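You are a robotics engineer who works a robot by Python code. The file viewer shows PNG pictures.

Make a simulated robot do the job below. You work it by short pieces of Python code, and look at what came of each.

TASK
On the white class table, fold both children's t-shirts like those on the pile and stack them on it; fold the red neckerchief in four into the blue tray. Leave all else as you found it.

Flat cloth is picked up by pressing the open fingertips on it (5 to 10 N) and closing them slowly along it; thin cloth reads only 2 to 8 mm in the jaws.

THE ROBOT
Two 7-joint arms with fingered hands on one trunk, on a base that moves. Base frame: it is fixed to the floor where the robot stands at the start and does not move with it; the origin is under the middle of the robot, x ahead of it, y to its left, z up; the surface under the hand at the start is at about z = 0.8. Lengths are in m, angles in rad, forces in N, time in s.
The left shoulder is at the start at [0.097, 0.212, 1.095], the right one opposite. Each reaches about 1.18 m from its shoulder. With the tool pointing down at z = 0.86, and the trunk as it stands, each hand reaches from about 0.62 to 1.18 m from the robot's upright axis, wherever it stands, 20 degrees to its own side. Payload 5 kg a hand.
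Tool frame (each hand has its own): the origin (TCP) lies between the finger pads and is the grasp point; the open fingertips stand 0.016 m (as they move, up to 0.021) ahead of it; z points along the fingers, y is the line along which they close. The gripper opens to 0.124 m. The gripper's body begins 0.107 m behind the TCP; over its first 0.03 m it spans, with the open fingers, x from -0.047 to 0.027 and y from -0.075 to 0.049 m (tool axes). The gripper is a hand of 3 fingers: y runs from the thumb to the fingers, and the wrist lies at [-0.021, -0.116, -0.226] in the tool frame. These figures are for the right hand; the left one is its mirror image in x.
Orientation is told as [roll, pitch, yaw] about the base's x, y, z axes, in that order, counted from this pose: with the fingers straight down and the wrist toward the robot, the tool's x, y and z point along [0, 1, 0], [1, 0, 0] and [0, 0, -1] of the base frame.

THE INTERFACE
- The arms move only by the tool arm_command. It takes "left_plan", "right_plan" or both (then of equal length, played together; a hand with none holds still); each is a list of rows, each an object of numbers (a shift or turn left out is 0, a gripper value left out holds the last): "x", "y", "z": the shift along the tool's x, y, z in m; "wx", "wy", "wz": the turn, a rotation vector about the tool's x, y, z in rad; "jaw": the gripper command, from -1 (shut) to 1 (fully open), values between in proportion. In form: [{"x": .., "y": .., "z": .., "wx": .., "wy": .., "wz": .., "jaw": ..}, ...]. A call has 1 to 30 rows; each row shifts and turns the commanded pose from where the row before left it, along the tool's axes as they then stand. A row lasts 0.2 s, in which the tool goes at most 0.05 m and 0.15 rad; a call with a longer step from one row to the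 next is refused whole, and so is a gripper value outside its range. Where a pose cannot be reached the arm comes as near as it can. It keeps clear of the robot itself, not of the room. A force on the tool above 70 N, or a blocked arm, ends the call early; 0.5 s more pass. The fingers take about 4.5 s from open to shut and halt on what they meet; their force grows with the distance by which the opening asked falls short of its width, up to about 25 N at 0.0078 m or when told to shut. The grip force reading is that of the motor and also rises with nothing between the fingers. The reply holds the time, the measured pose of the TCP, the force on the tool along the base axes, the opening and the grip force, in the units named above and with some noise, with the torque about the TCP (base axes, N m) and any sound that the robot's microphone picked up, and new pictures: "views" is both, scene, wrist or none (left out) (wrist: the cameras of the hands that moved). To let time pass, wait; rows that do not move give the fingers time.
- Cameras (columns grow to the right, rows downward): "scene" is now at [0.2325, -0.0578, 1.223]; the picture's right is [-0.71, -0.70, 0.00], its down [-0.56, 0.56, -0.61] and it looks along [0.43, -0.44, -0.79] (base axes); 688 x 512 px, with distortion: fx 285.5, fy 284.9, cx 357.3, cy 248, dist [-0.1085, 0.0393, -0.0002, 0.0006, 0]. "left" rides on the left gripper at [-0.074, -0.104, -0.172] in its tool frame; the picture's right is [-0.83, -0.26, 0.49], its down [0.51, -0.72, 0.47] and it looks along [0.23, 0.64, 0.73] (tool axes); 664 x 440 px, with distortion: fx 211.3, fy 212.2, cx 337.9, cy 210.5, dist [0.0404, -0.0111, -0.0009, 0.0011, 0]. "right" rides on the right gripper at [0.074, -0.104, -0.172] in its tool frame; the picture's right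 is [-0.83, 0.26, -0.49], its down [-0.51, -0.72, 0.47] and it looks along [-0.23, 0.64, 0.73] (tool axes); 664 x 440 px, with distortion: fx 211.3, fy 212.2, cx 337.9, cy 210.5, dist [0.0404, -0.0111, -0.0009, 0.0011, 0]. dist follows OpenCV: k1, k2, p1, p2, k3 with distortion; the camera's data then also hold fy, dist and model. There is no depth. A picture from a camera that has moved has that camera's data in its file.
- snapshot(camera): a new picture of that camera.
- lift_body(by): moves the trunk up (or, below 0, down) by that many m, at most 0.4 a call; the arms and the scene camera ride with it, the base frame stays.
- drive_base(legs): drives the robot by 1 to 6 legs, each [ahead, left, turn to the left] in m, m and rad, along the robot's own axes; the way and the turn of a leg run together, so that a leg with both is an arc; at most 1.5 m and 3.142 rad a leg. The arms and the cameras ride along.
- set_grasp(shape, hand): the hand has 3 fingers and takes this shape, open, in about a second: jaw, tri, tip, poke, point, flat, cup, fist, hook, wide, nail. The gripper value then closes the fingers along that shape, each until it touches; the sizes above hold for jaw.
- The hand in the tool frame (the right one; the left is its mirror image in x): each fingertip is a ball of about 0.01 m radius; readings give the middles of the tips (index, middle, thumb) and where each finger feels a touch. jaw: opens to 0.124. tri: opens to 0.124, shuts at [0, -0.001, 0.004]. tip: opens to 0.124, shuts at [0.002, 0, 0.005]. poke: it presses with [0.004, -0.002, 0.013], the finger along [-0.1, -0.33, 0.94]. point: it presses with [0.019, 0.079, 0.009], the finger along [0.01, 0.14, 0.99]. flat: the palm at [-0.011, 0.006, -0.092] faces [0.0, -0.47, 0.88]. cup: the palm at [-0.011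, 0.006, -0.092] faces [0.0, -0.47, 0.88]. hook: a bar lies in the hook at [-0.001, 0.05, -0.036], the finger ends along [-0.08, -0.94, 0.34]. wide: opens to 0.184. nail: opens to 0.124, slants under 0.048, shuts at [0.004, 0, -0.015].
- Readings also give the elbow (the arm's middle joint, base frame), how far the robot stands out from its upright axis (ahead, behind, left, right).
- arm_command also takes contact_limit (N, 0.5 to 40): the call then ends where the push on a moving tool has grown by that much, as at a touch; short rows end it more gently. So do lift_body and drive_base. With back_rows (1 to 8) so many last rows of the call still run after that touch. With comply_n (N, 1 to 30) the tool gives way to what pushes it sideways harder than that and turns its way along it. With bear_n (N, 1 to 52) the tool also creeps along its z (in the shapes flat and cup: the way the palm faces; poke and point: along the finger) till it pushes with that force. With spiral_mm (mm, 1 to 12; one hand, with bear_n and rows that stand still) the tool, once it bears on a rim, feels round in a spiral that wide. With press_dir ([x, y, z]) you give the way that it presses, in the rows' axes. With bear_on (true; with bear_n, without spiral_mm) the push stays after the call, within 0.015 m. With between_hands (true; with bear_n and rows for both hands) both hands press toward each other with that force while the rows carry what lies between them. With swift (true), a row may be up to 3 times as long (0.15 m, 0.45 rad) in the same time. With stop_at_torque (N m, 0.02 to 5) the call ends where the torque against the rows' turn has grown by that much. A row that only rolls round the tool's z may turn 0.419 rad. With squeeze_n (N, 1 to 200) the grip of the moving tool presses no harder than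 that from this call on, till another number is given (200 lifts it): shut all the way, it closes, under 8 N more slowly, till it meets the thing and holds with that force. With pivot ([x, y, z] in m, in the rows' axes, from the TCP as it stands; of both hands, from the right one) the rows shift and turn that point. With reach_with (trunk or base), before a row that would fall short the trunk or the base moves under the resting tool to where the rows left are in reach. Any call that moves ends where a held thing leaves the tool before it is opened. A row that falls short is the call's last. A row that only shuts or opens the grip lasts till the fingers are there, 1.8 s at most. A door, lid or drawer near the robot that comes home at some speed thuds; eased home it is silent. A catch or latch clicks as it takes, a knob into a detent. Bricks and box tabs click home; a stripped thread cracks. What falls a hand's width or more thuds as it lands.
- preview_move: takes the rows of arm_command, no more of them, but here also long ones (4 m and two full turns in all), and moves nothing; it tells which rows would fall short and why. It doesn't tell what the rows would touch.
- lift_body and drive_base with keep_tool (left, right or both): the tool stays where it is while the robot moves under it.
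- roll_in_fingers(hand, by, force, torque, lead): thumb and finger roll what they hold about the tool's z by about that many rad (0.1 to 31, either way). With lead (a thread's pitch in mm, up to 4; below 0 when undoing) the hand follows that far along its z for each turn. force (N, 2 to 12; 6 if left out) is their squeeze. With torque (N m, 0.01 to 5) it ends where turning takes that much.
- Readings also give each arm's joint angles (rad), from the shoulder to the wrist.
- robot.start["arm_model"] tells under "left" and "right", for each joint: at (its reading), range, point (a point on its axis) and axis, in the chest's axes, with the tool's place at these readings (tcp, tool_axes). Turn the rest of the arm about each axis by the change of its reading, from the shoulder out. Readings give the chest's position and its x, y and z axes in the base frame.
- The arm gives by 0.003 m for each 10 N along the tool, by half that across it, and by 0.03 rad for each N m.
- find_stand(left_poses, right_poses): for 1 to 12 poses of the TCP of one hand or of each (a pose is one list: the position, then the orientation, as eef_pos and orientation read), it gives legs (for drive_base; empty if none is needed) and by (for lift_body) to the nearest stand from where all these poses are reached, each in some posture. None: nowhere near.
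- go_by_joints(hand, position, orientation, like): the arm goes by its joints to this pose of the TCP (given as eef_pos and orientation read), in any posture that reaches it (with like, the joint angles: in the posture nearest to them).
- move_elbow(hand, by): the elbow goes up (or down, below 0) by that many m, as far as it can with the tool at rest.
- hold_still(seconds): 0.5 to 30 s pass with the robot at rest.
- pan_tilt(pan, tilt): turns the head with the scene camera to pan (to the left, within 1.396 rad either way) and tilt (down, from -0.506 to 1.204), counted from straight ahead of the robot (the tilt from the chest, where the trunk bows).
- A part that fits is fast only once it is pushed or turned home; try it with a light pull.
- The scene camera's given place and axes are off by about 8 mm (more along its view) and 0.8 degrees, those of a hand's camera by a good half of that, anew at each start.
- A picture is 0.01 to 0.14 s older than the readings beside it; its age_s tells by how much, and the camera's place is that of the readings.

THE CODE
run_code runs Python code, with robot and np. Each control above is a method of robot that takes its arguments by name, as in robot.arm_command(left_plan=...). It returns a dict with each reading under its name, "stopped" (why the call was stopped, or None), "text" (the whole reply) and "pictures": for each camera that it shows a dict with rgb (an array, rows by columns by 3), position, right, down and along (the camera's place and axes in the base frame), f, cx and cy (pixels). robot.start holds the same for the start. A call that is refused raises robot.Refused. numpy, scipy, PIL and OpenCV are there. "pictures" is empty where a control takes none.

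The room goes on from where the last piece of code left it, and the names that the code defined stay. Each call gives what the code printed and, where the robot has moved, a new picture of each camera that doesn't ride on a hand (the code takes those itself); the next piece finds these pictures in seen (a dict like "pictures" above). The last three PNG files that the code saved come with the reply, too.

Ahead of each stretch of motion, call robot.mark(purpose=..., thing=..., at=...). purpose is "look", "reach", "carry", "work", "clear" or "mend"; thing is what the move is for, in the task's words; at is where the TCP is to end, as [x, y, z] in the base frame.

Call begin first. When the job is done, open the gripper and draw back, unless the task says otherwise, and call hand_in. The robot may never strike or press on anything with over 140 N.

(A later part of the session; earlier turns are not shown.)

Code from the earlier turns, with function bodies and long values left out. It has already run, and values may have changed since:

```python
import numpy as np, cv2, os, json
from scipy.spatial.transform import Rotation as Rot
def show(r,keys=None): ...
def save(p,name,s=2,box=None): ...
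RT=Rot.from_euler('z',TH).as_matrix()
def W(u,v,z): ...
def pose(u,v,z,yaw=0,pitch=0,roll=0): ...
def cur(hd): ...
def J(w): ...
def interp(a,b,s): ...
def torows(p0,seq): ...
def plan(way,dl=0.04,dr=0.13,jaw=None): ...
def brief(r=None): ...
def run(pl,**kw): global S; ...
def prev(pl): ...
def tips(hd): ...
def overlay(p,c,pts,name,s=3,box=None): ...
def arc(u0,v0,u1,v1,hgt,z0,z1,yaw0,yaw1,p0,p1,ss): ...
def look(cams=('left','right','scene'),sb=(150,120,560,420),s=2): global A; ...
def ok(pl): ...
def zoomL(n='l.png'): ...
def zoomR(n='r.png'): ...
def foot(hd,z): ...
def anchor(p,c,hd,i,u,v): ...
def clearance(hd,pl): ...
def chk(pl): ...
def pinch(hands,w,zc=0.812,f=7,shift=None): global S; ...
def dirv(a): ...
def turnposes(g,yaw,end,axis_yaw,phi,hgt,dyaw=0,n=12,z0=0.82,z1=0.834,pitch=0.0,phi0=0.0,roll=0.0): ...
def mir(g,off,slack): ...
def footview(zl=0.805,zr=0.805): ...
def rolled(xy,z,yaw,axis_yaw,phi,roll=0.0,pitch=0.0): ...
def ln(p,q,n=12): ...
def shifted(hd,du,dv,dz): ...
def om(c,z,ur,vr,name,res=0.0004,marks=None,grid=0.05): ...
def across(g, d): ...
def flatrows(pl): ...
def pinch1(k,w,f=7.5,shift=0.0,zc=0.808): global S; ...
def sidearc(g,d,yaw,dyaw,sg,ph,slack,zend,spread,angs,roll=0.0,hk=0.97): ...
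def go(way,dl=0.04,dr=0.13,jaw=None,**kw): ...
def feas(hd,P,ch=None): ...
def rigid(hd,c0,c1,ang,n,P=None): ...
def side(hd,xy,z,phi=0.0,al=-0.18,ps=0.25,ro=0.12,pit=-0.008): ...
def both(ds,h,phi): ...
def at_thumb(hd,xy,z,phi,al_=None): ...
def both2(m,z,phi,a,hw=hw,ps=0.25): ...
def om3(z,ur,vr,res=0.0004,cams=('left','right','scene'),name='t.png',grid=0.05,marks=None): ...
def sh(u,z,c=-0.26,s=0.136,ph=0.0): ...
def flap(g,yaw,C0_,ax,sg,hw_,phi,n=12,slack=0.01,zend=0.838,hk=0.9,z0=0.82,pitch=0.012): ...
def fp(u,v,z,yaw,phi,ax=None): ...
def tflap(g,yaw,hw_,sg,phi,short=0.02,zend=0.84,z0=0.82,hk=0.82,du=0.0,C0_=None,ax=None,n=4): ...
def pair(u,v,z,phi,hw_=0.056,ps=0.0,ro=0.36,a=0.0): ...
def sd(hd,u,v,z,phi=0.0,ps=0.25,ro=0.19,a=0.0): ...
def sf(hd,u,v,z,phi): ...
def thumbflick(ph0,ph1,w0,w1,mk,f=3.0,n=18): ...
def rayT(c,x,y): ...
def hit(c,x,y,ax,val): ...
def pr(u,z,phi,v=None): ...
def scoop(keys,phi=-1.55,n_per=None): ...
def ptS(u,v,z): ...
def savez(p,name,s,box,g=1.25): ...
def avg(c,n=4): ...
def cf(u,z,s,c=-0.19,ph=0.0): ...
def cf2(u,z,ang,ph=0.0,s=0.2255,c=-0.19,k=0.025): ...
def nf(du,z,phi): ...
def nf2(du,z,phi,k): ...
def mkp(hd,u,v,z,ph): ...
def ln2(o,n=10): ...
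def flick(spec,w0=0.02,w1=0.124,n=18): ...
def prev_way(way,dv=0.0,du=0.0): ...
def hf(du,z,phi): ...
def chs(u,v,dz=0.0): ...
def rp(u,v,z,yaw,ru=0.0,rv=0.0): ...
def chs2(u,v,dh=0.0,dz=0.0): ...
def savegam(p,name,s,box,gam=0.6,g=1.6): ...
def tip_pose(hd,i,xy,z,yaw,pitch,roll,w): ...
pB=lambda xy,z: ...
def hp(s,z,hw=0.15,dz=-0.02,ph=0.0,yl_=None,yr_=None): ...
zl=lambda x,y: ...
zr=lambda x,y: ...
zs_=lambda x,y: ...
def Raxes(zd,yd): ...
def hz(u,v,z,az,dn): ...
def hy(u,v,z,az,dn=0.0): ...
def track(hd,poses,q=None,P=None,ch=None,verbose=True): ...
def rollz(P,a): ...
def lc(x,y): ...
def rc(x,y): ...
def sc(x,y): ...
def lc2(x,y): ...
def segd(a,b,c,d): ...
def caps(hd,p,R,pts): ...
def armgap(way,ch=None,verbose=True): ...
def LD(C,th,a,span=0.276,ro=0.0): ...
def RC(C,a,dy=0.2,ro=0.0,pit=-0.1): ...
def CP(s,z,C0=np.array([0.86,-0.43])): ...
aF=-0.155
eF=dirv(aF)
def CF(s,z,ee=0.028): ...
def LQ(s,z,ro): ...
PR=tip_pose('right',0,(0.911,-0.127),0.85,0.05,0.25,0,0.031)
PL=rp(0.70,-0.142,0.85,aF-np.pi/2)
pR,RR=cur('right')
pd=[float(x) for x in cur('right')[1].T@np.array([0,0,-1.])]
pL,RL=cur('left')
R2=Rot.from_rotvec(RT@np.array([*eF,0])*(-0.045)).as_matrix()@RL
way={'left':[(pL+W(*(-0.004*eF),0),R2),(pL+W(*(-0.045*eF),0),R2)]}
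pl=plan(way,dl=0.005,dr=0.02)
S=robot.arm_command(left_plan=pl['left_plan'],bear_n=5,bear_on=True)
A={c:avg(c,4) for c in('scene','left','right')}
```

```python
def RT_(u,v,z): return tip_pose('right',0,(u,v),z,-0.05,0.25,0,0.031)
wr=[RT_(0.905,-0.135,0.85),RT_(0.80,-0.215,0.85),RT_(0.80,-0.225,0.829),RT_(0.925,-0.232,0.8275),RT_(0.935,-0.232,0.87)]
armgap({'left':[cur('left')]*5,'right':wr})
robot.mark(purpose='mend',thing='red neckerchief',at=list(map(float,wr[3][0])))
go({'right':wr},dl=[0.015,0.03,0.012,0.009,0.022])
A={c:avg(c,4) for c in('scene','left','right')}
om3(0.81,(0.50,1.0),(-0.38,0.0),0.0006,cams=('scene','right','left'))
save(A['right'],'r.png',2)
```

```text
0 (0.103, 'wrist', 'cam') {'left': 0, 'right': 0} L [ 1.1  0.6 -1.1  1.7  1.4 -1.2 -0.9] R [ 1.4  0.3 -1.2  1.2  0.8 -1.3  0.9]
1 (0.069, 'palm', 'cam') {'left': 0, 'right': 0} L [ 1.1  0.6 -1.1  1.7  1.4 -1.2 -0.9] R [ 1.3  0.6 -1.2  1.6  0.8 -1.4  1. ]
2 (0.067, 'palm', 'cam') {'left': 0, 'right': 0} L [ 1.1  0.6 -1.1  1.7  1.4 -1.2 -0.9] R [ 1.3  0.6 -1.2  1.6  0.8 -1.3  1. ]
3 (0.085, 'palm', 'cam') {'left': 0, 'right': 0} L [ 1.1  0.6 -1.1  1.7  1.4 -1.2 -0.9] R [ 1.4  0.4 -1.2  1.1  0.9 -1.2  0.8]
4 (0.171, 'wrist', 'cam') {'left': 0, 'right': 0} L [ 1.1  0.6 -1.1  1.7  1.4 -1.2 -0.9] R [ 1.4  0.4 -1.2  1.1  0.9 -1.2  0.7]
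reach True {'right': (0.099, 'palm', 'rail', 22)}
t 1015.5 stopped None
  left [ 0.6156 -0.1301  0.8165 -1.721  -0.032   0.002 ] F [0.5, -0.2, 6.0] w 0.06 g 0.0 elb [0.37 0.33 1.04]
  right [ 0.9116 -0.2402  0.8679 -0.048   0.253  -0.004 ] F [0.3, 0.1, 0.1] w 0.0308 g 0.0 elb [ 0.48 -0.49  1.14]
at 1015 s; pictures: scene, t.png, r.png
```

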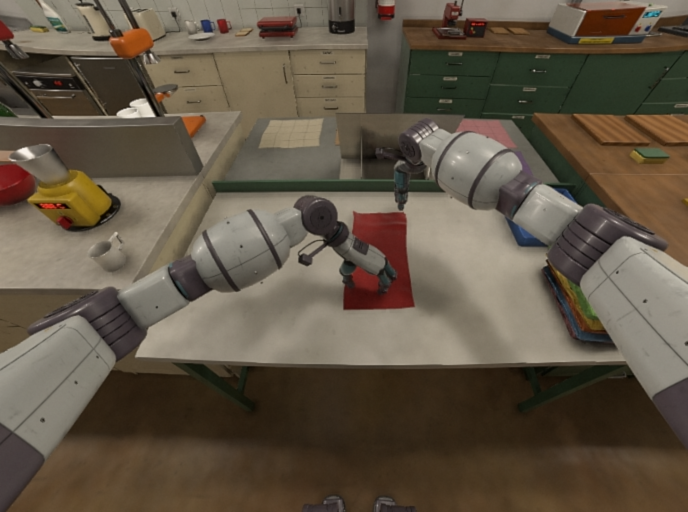

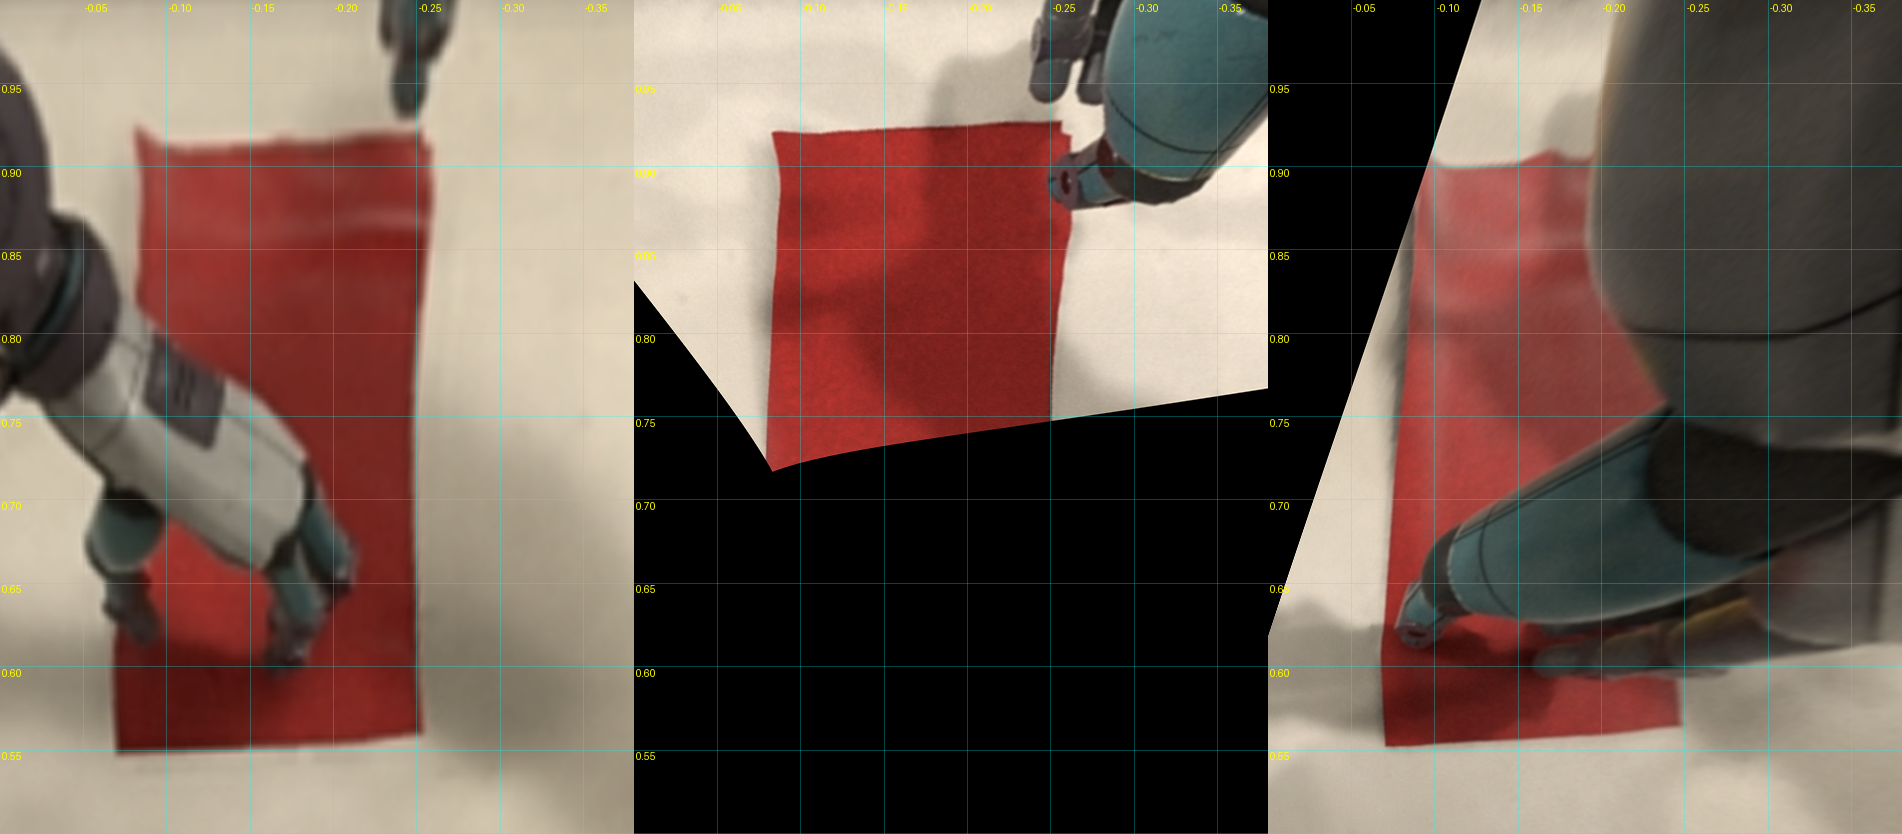

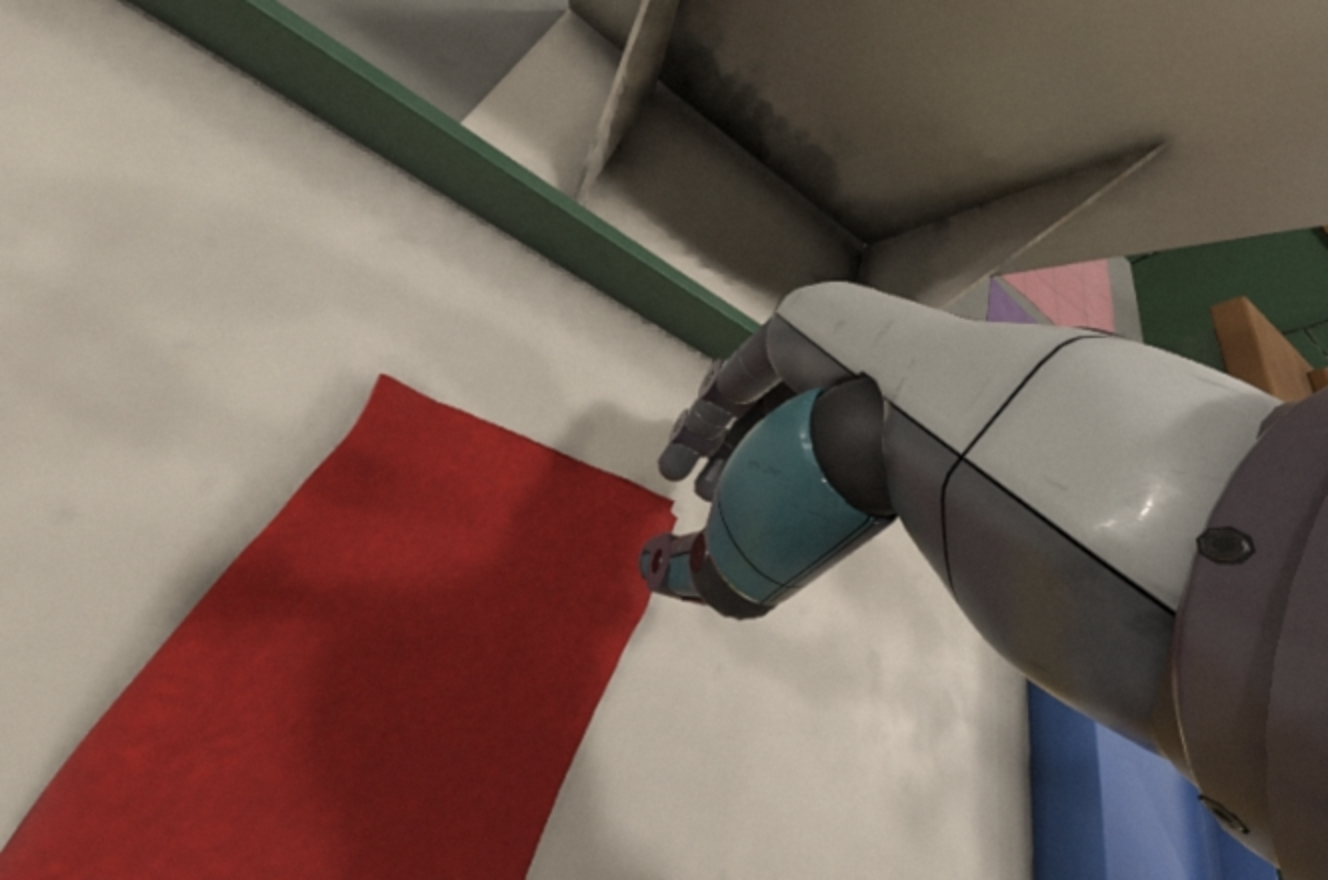

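```python
def sm(hd,u,v,z,phi=-0.085,a=0.03): return side(hd,(u,v),z,phi,a,0.2,0.15,0.0)
way={'left':[shifted('left',0,0,0.03),pose(0.67,-0.10,0.88,-0.95,-0.02,-0.08),sm('left',0.735,-0.105,0.85)],
     'right':[shifted('right',-0.02,0,0.005),pose(0.81,-0.245,0.875,0.12,0.08,0.1),sm('right',0.74,-0.223,0.853)]}
armgap(way); print(prev_way(way))
robot.mark(purpose='reach',thing='red neckerchief',at=list(map(float,W(0.74,-0.223,0.82))))
go(way,dl=[0.015,0.03,0.025],dr=0.13,jaw={'left':J(0.052),'right':J(0.052)})
tl,tr=tips('left'),tips('right'); print(tl,tr)
A={c:avg(c,6) for c in('scene','left','right')}
om3(0.808,(0.50,1.0),(-0.34,0.0),0.00055,cams=('scene','left','right'),marks=[t[:2] for t in np.vstack([tl,tr])])
```

```text
0 (0.16, 'wrist', 'cam') {'left': 0, 'right': 0} L [ 1.1  0.6 -1.1  1.7  1.5 -1.2 -0.8] R [ 1.4  0.5 -1.2  1.2  0.9 -1.3  0.8]
1 (0.076, 'palm', 'cam') {'left': 0, 'right': 0} L [ 1.1  0.7 -1.   1.8  1.1 -1.1  0. ] R [ 1.3  0.7 -1.2  1.6  0.8 -1.1  0.8]
2 (0.022, 'cam', 'cam') {'left': 0, 'right': 0} L [ 0.9  0.5 -0.9  1.8  0.4 -1.2  0.8] R [ 1.2  0.8 -1.2  1.9  0.6 -0.9  0.9]
every row is in reach
reach True {'left': (0.109, 'palm', 'table', 0), 'right': (0.115, 'elbow', 'pile', 9)}
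t 1019.0 stopped None
  left [ 0.7349 -0.1047  0.8461 -0.175  -0.079  -0.139 ] F [0.5, 0.1, -0.5] w 0.0524 g 0.0 elb [0.33 0.3  0.98]
  right [ 0.7398 -0.2225  0.8529  0.229  -0.082   0.131 ] F [0.8, 0.5, 0.4] w 0.0513 g 0.1 elb [ 0.35 -0.65  1.09]
[[ 0.7686 -0.1193  0.8451]
 [ 0.7734 -0.0954  0.8425]
 [ 0.6986 -0.0984  0.8413]] [[ 0.7731 -0.2048  0.8521]
 [ 0.779  -0.2294  0.8486]
 [ 0.7044 -0.2305  0.8456]]
at 1019 s; pictures: scene, t.png
```

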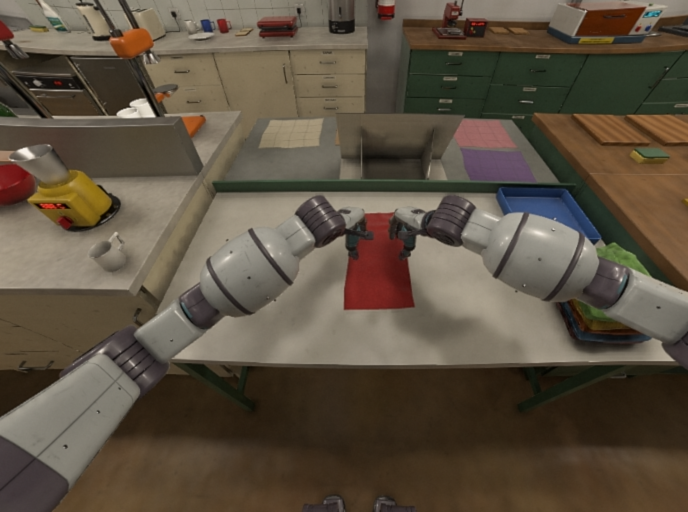

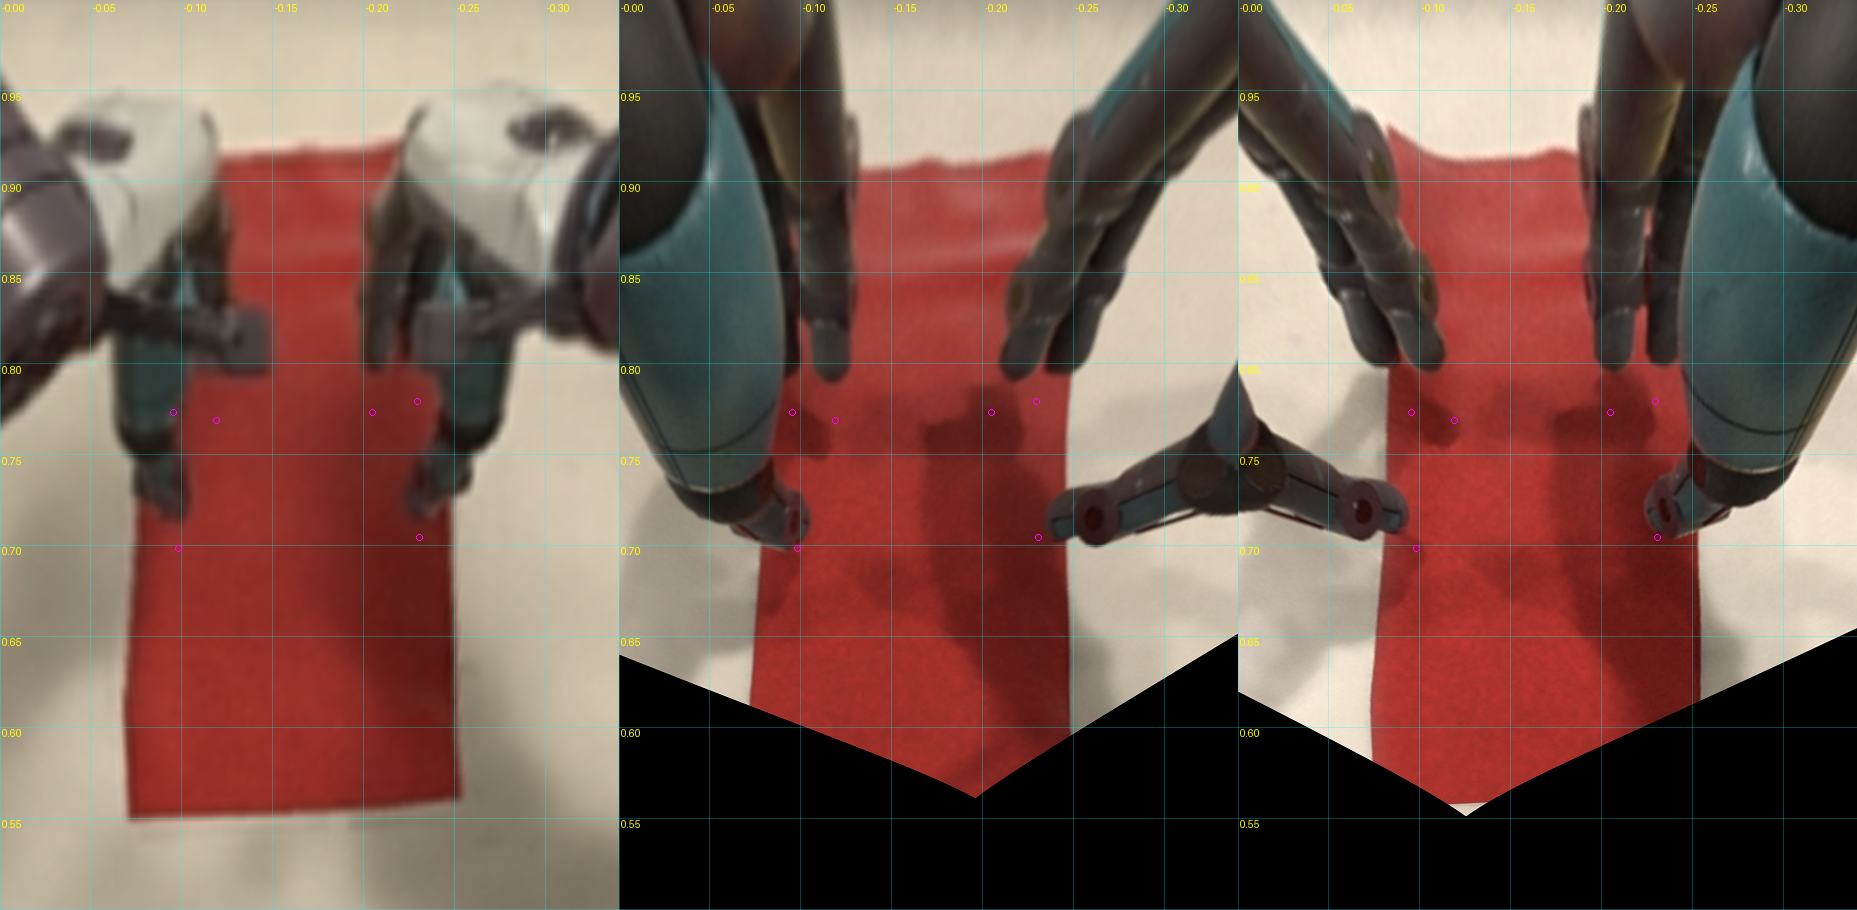

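```python
go({'left':[sm('left',0.7345,-0.1075,0.828,-0.085)],'right':[sm('right',0.7405,-0.2225,0.8315,-0.062)]},dl=0.012)
print(tips('left'),tips('right'))
robot.mark(purpose='work',thing='red neckerchief',at=list(map(float,W(0.74,-0.223,0.82))))
pinch(['left','right'],0.052,zc=0.812,f=8.5)
print(tips('left'),tips('right'))
A={c:avg(c,3) for c in('scene','left','right')}
save(A['left'],'l.png',2); save(A['right'],'r.png',2); savegam(A['scene'],'a.png',7,(310,190,450,325),0.7,1.4)
```

```text
reach True {'left': (0.103, 'palm', 'table', 1), 'right': (0.107, 'palm', 'table', 1)}
t 1020.6 stopped None
  left [ 0.735  -0.1064  0.8286 -0.168  -0.087  -0.127 ] F [0.3, -0.5, -0.3] w 0.0524 g 0.1 elb [0.32 0.29 0.97]
  right [ 0.7411 -0.2217  0.8314  0.228  -0.063   0.14  ] F [0.4, 0.3, 0.3] w 0.0513 g 0.0 elb [ 0.35 -0.64  1.09]
[[ 0.7688 -0.1207  0.8277]
 [ 0.7734 -0.0968  0.8255]
 [ 0.6987 -0.1004  0.8235]] [[ 0.7744 -0.204   0.83  ]
 [ 0.7801 -0.2286  0.8262]
 [ 0.7055 -0.2297  0.8248]]
t 1022.0 stopped stopped in row 4 (right hand): the force on the tool changed by as much as was asked; the commanded pose now lies on the row's line, as far along as the tool got
  left [ 0.7349 -0.1071  0.8194 -0.168  -0.087  -0.127 ] F [0.4, -0.6, -0.3] w 0.0524 g 0.1 elb [0.32 0.29 0.97]
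  right [ 0.7414 -0.2219  0.8219  0.229  -0.059   0.14  ] F [0.6, 0.3, 1.9] w 0.0517 g 0.0 elb [ 0.35 -0.64  1.08]
t 1028.4 stopped None
  left [ 0.7351 -0.109   0.8161 -0.168  -0.087  -0.131 ] F [-0.1, -1.1, 8.8] w 0.0 g 25.2 elb [0.32 0.29 0.97]
  right [ 0.741  -0.2202  0.8205  0.228  -0.066   0.138 ] F [1.6, 0.2, 8.5] w 0.0 g 25.4 elb [ 0.34 -0.64  1.08]
[[ 0.739  -0.1179  0.8128]
 [ 0.735  -0.0943  0.8121]
 [ 0.7236 -0.1071  0.8112]] [[ 0.7395 -0.2101  0.8181]
 [ 0.7488 -0.2332  0.8148]
 [ 0.7326 -0.2222  0.816 ]]
at 1028 s; pictures: scene, l.png, r.png, a.png
```

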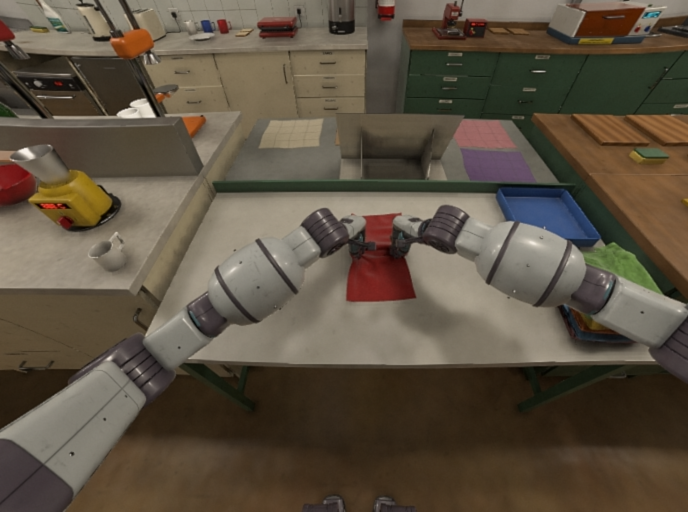

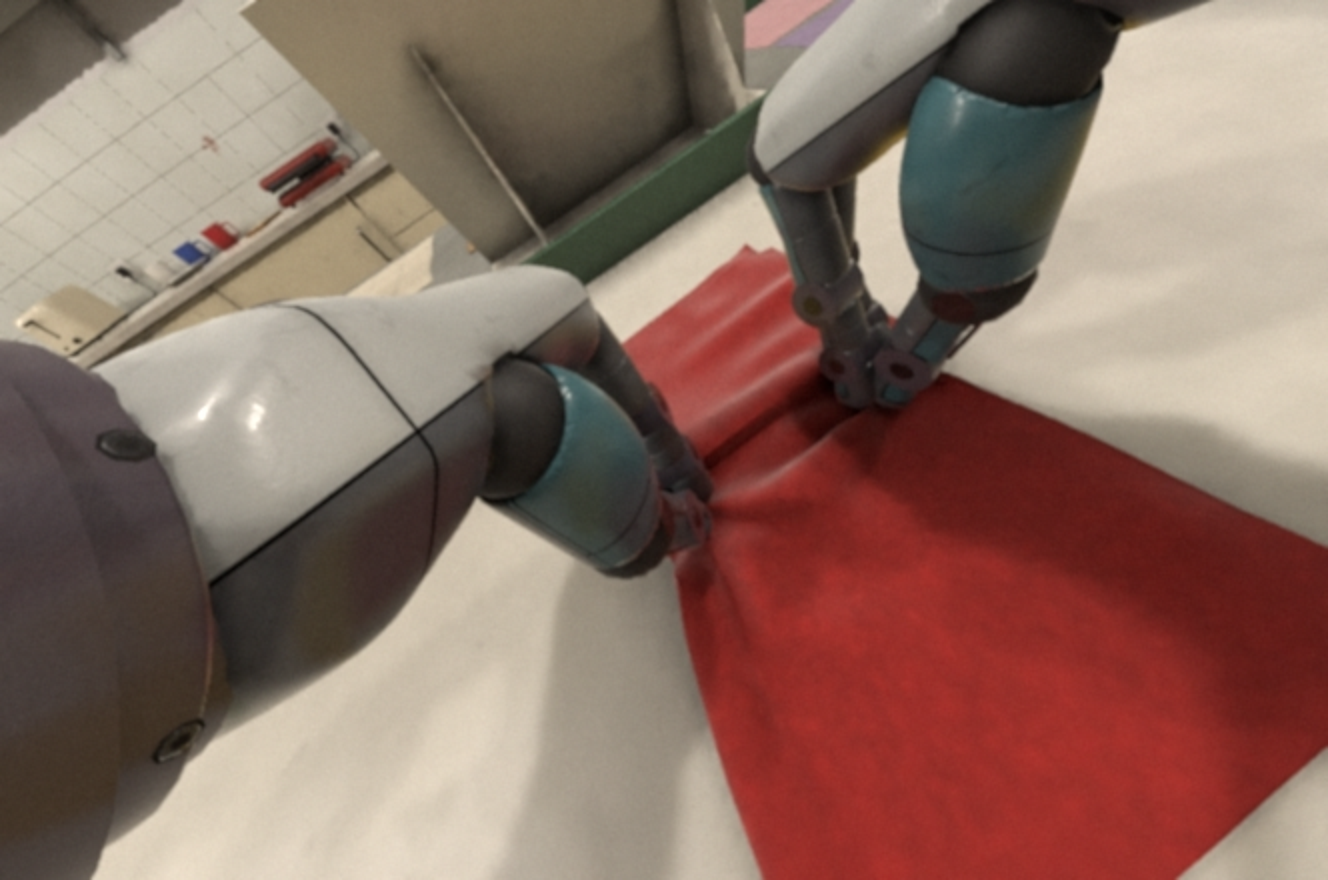

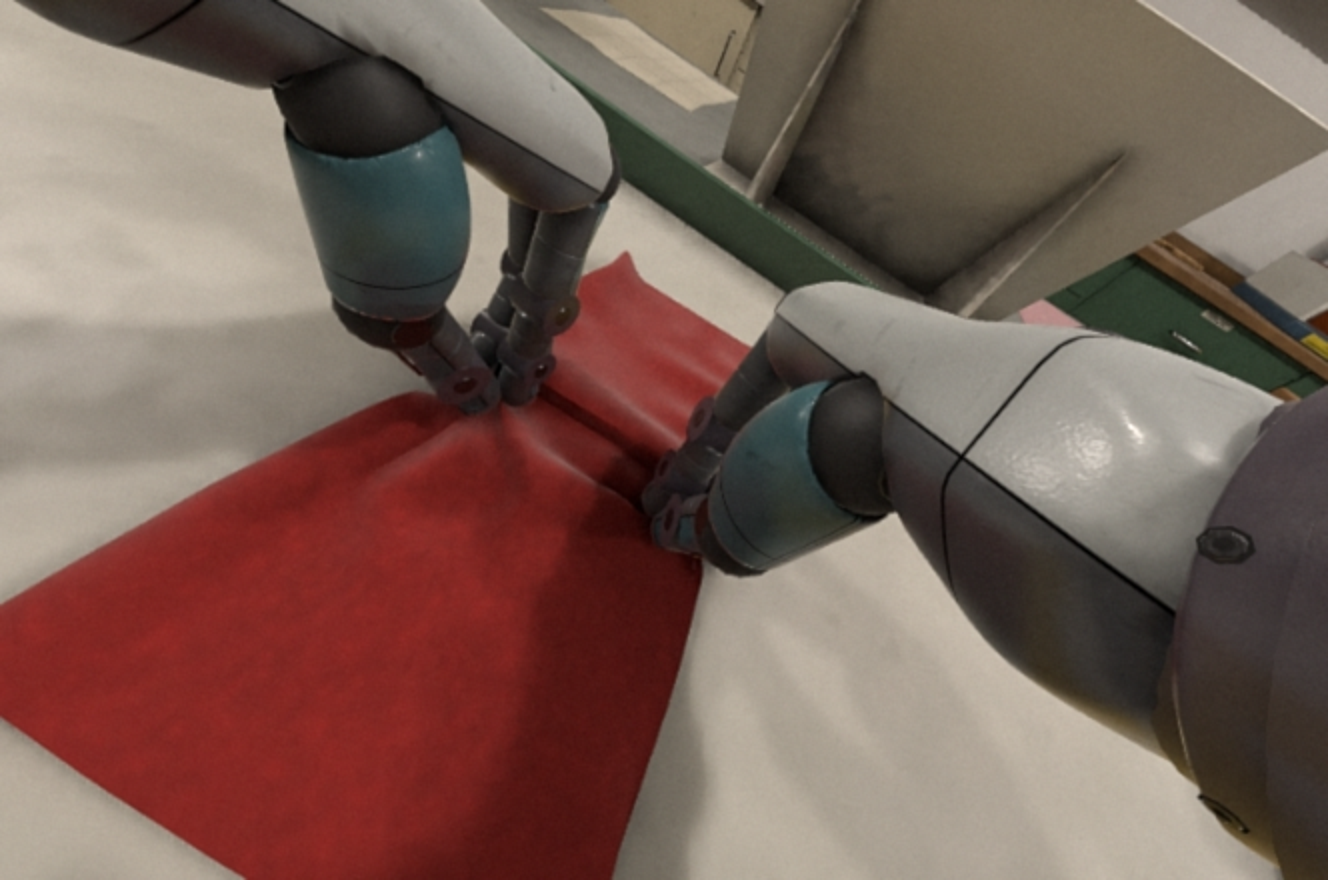

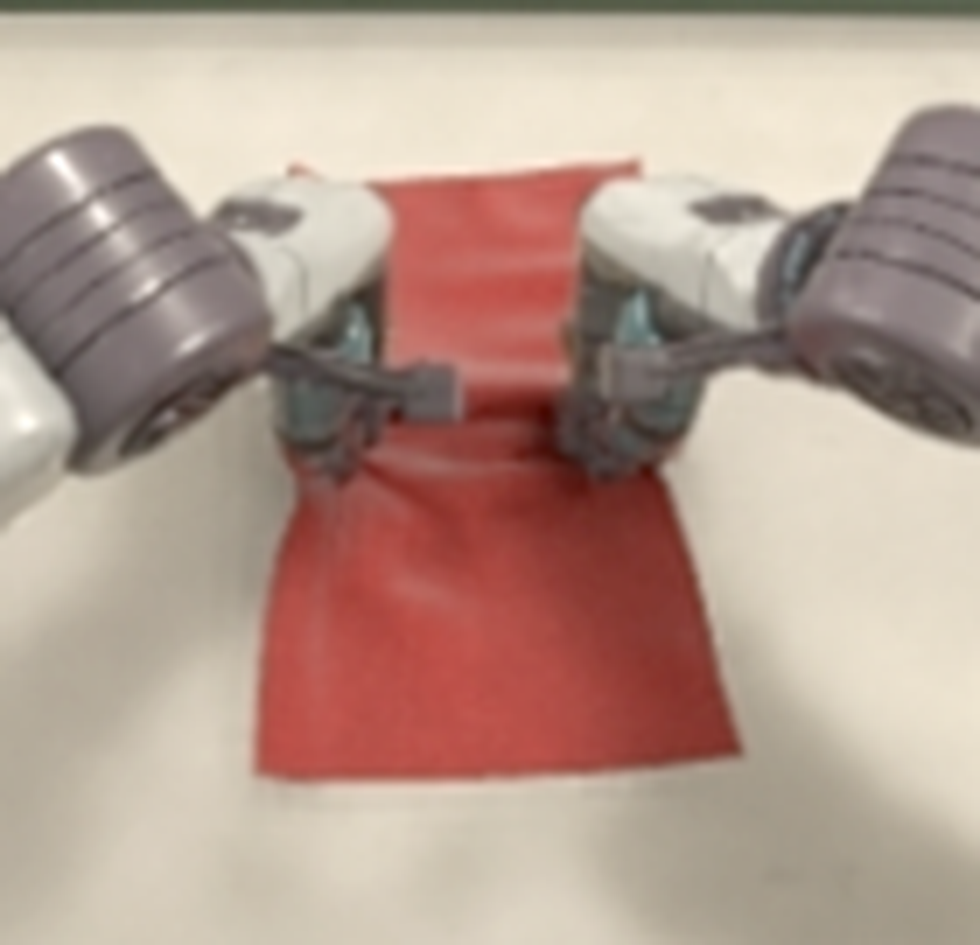

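```python
show(S,['left_fingertips','right_fingertips'])
om3(0.808,(0.50,1.0),(-0.34,0.0),0.00055,cams=('scene','left','right'),name='t0.png')
go({'left':[shifted('left',0,0,0.036)],'right':[shifted('right',0,0,0.036)]},dl=0.008)
show(S,['left_fingertips','right_fingertips'])
A={c:avg(c,3) for c in('scene','left','right')}
save(A['left'],'l.png',2); save(A['right'],'r.png',2); savegam(A['scene'],'a.png',7,(310,190,450,325),0.7,1.4)
```

```text
left_fingertips [[-0.0075, 0.0051, 0.0048], [0.0149, -0.0029, 0.0018], [0.0005, -0.012, 0.0038]]
right_fingertips [[0.0098, 0.0006, 0.0038], [-0.0151, 0.0042, 0.004], [-0.0006, -0.009, 0.0039]]
reach True {'left': (0.098, 'palm', 'table', 0), 'right': (0.103, 'palm', 'table', 0)}
t 1030.6 stopped None
  left [ 0.7351 -0.1081  0.8466 -0.168  -0.085  -0.129 ] F [0.6, -0.2, -0.4] w 0.0011 g 24.3 elb [0.33 0.29 0.97]
  right [ 0.7421 -0.2205  0.8511  0.229  -0.063   0.14  ] F [0.7, 0.2, 0.3] w 0.0 g 25.0 elb [ 0.35 -0.64  1.09]
left_fingertips [[-0.0096, 0.0053, 0.0054], [0.0154, 0.005, 0.0049], [0.0008, -0.0097, 0.0022]]
right_fingertips [[0.0098, 0.0006, 0.0038], [-0.0151, 0.0042, 0.004], [-0.0006, -0.009, 0.0039]]
at 1031 s; pictures: scene, l.png, r.png, a.png
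```

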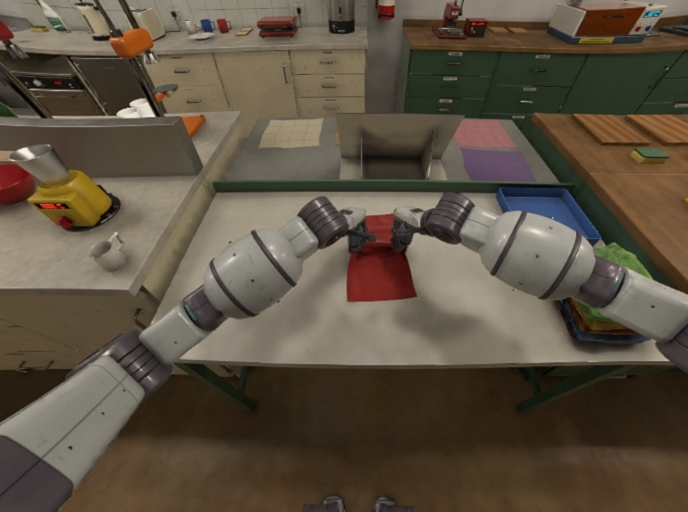

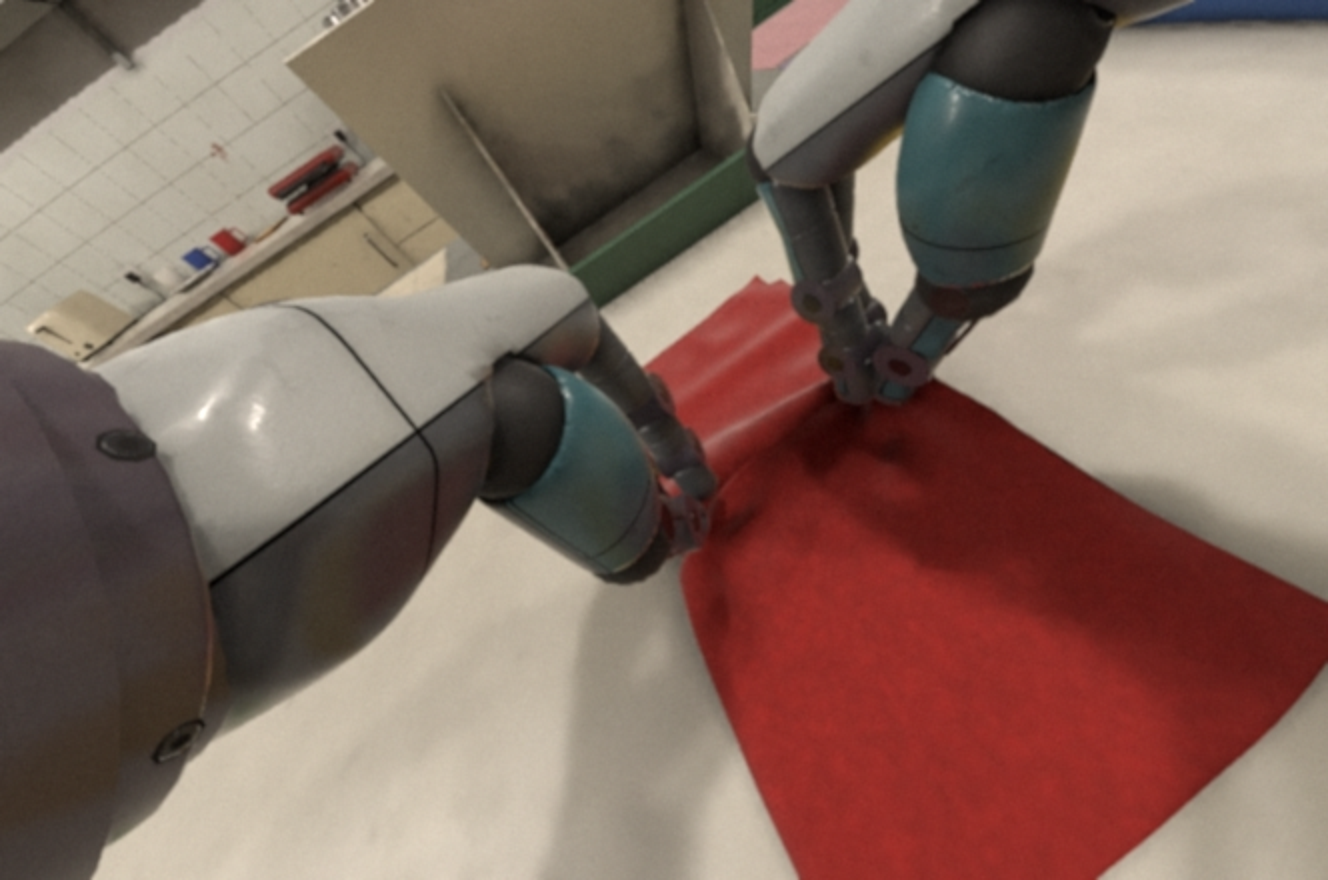

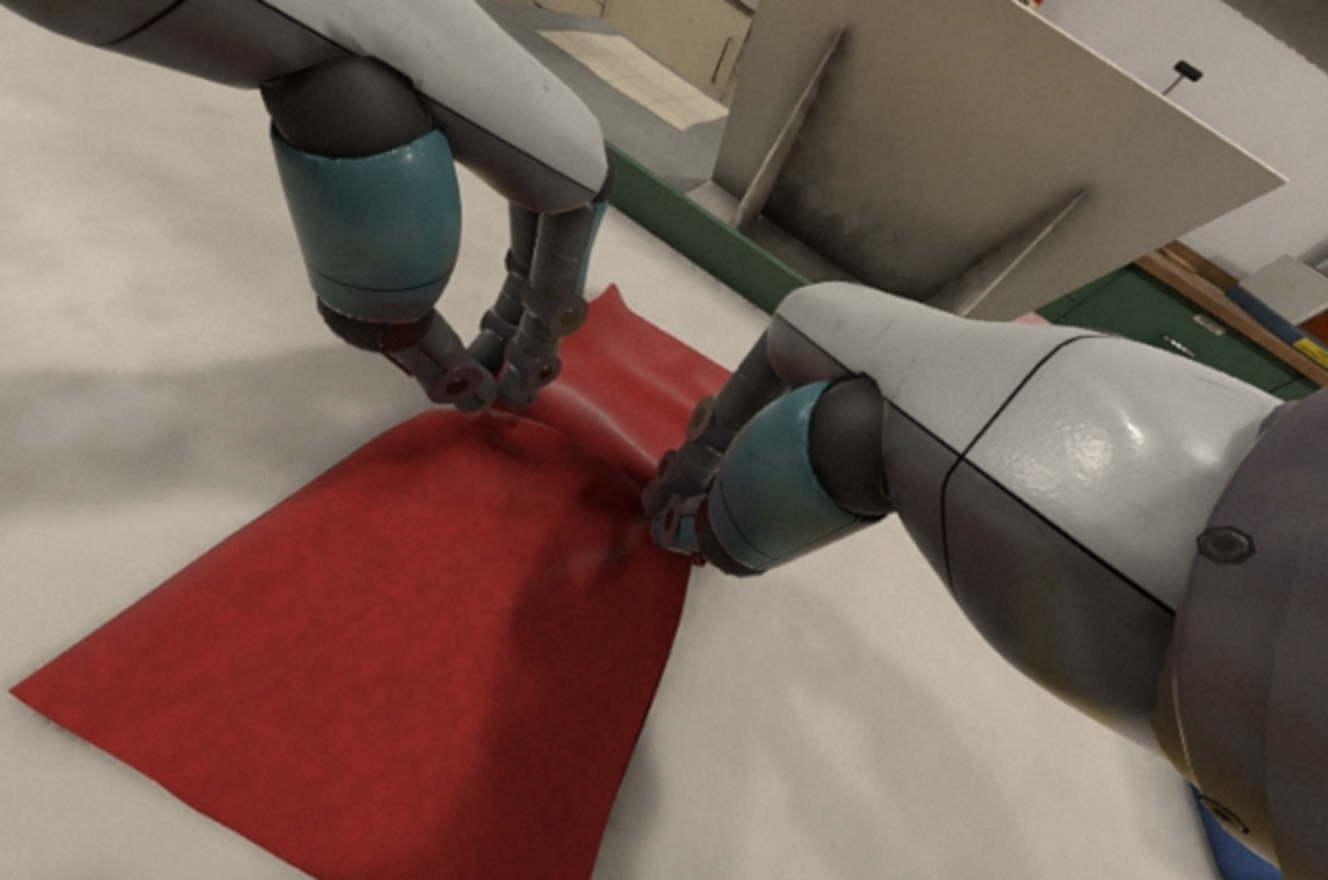

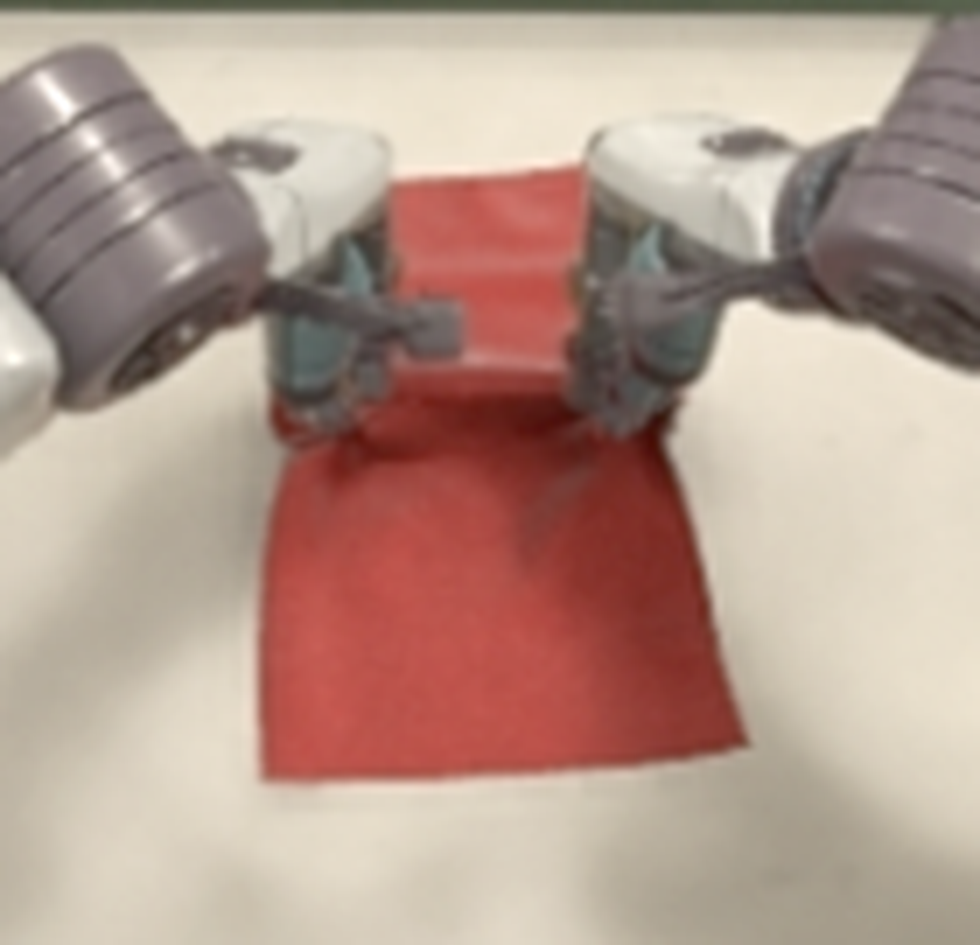

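```python
A={c:avg(c,10) for c in('scene','left','right')}
savegam(A['right'],'r.png',9,(170,140,380,310),0.65,2.0); savegam(A['left'],'l.png',9,(310,140,520,310),0.65,1.7)
savegam(A['scene'],'a.png',14,(335,215,420,275),0.7,1.6)
```

```text
at 1031 s; pictures: r.png, l.png, a.png
```

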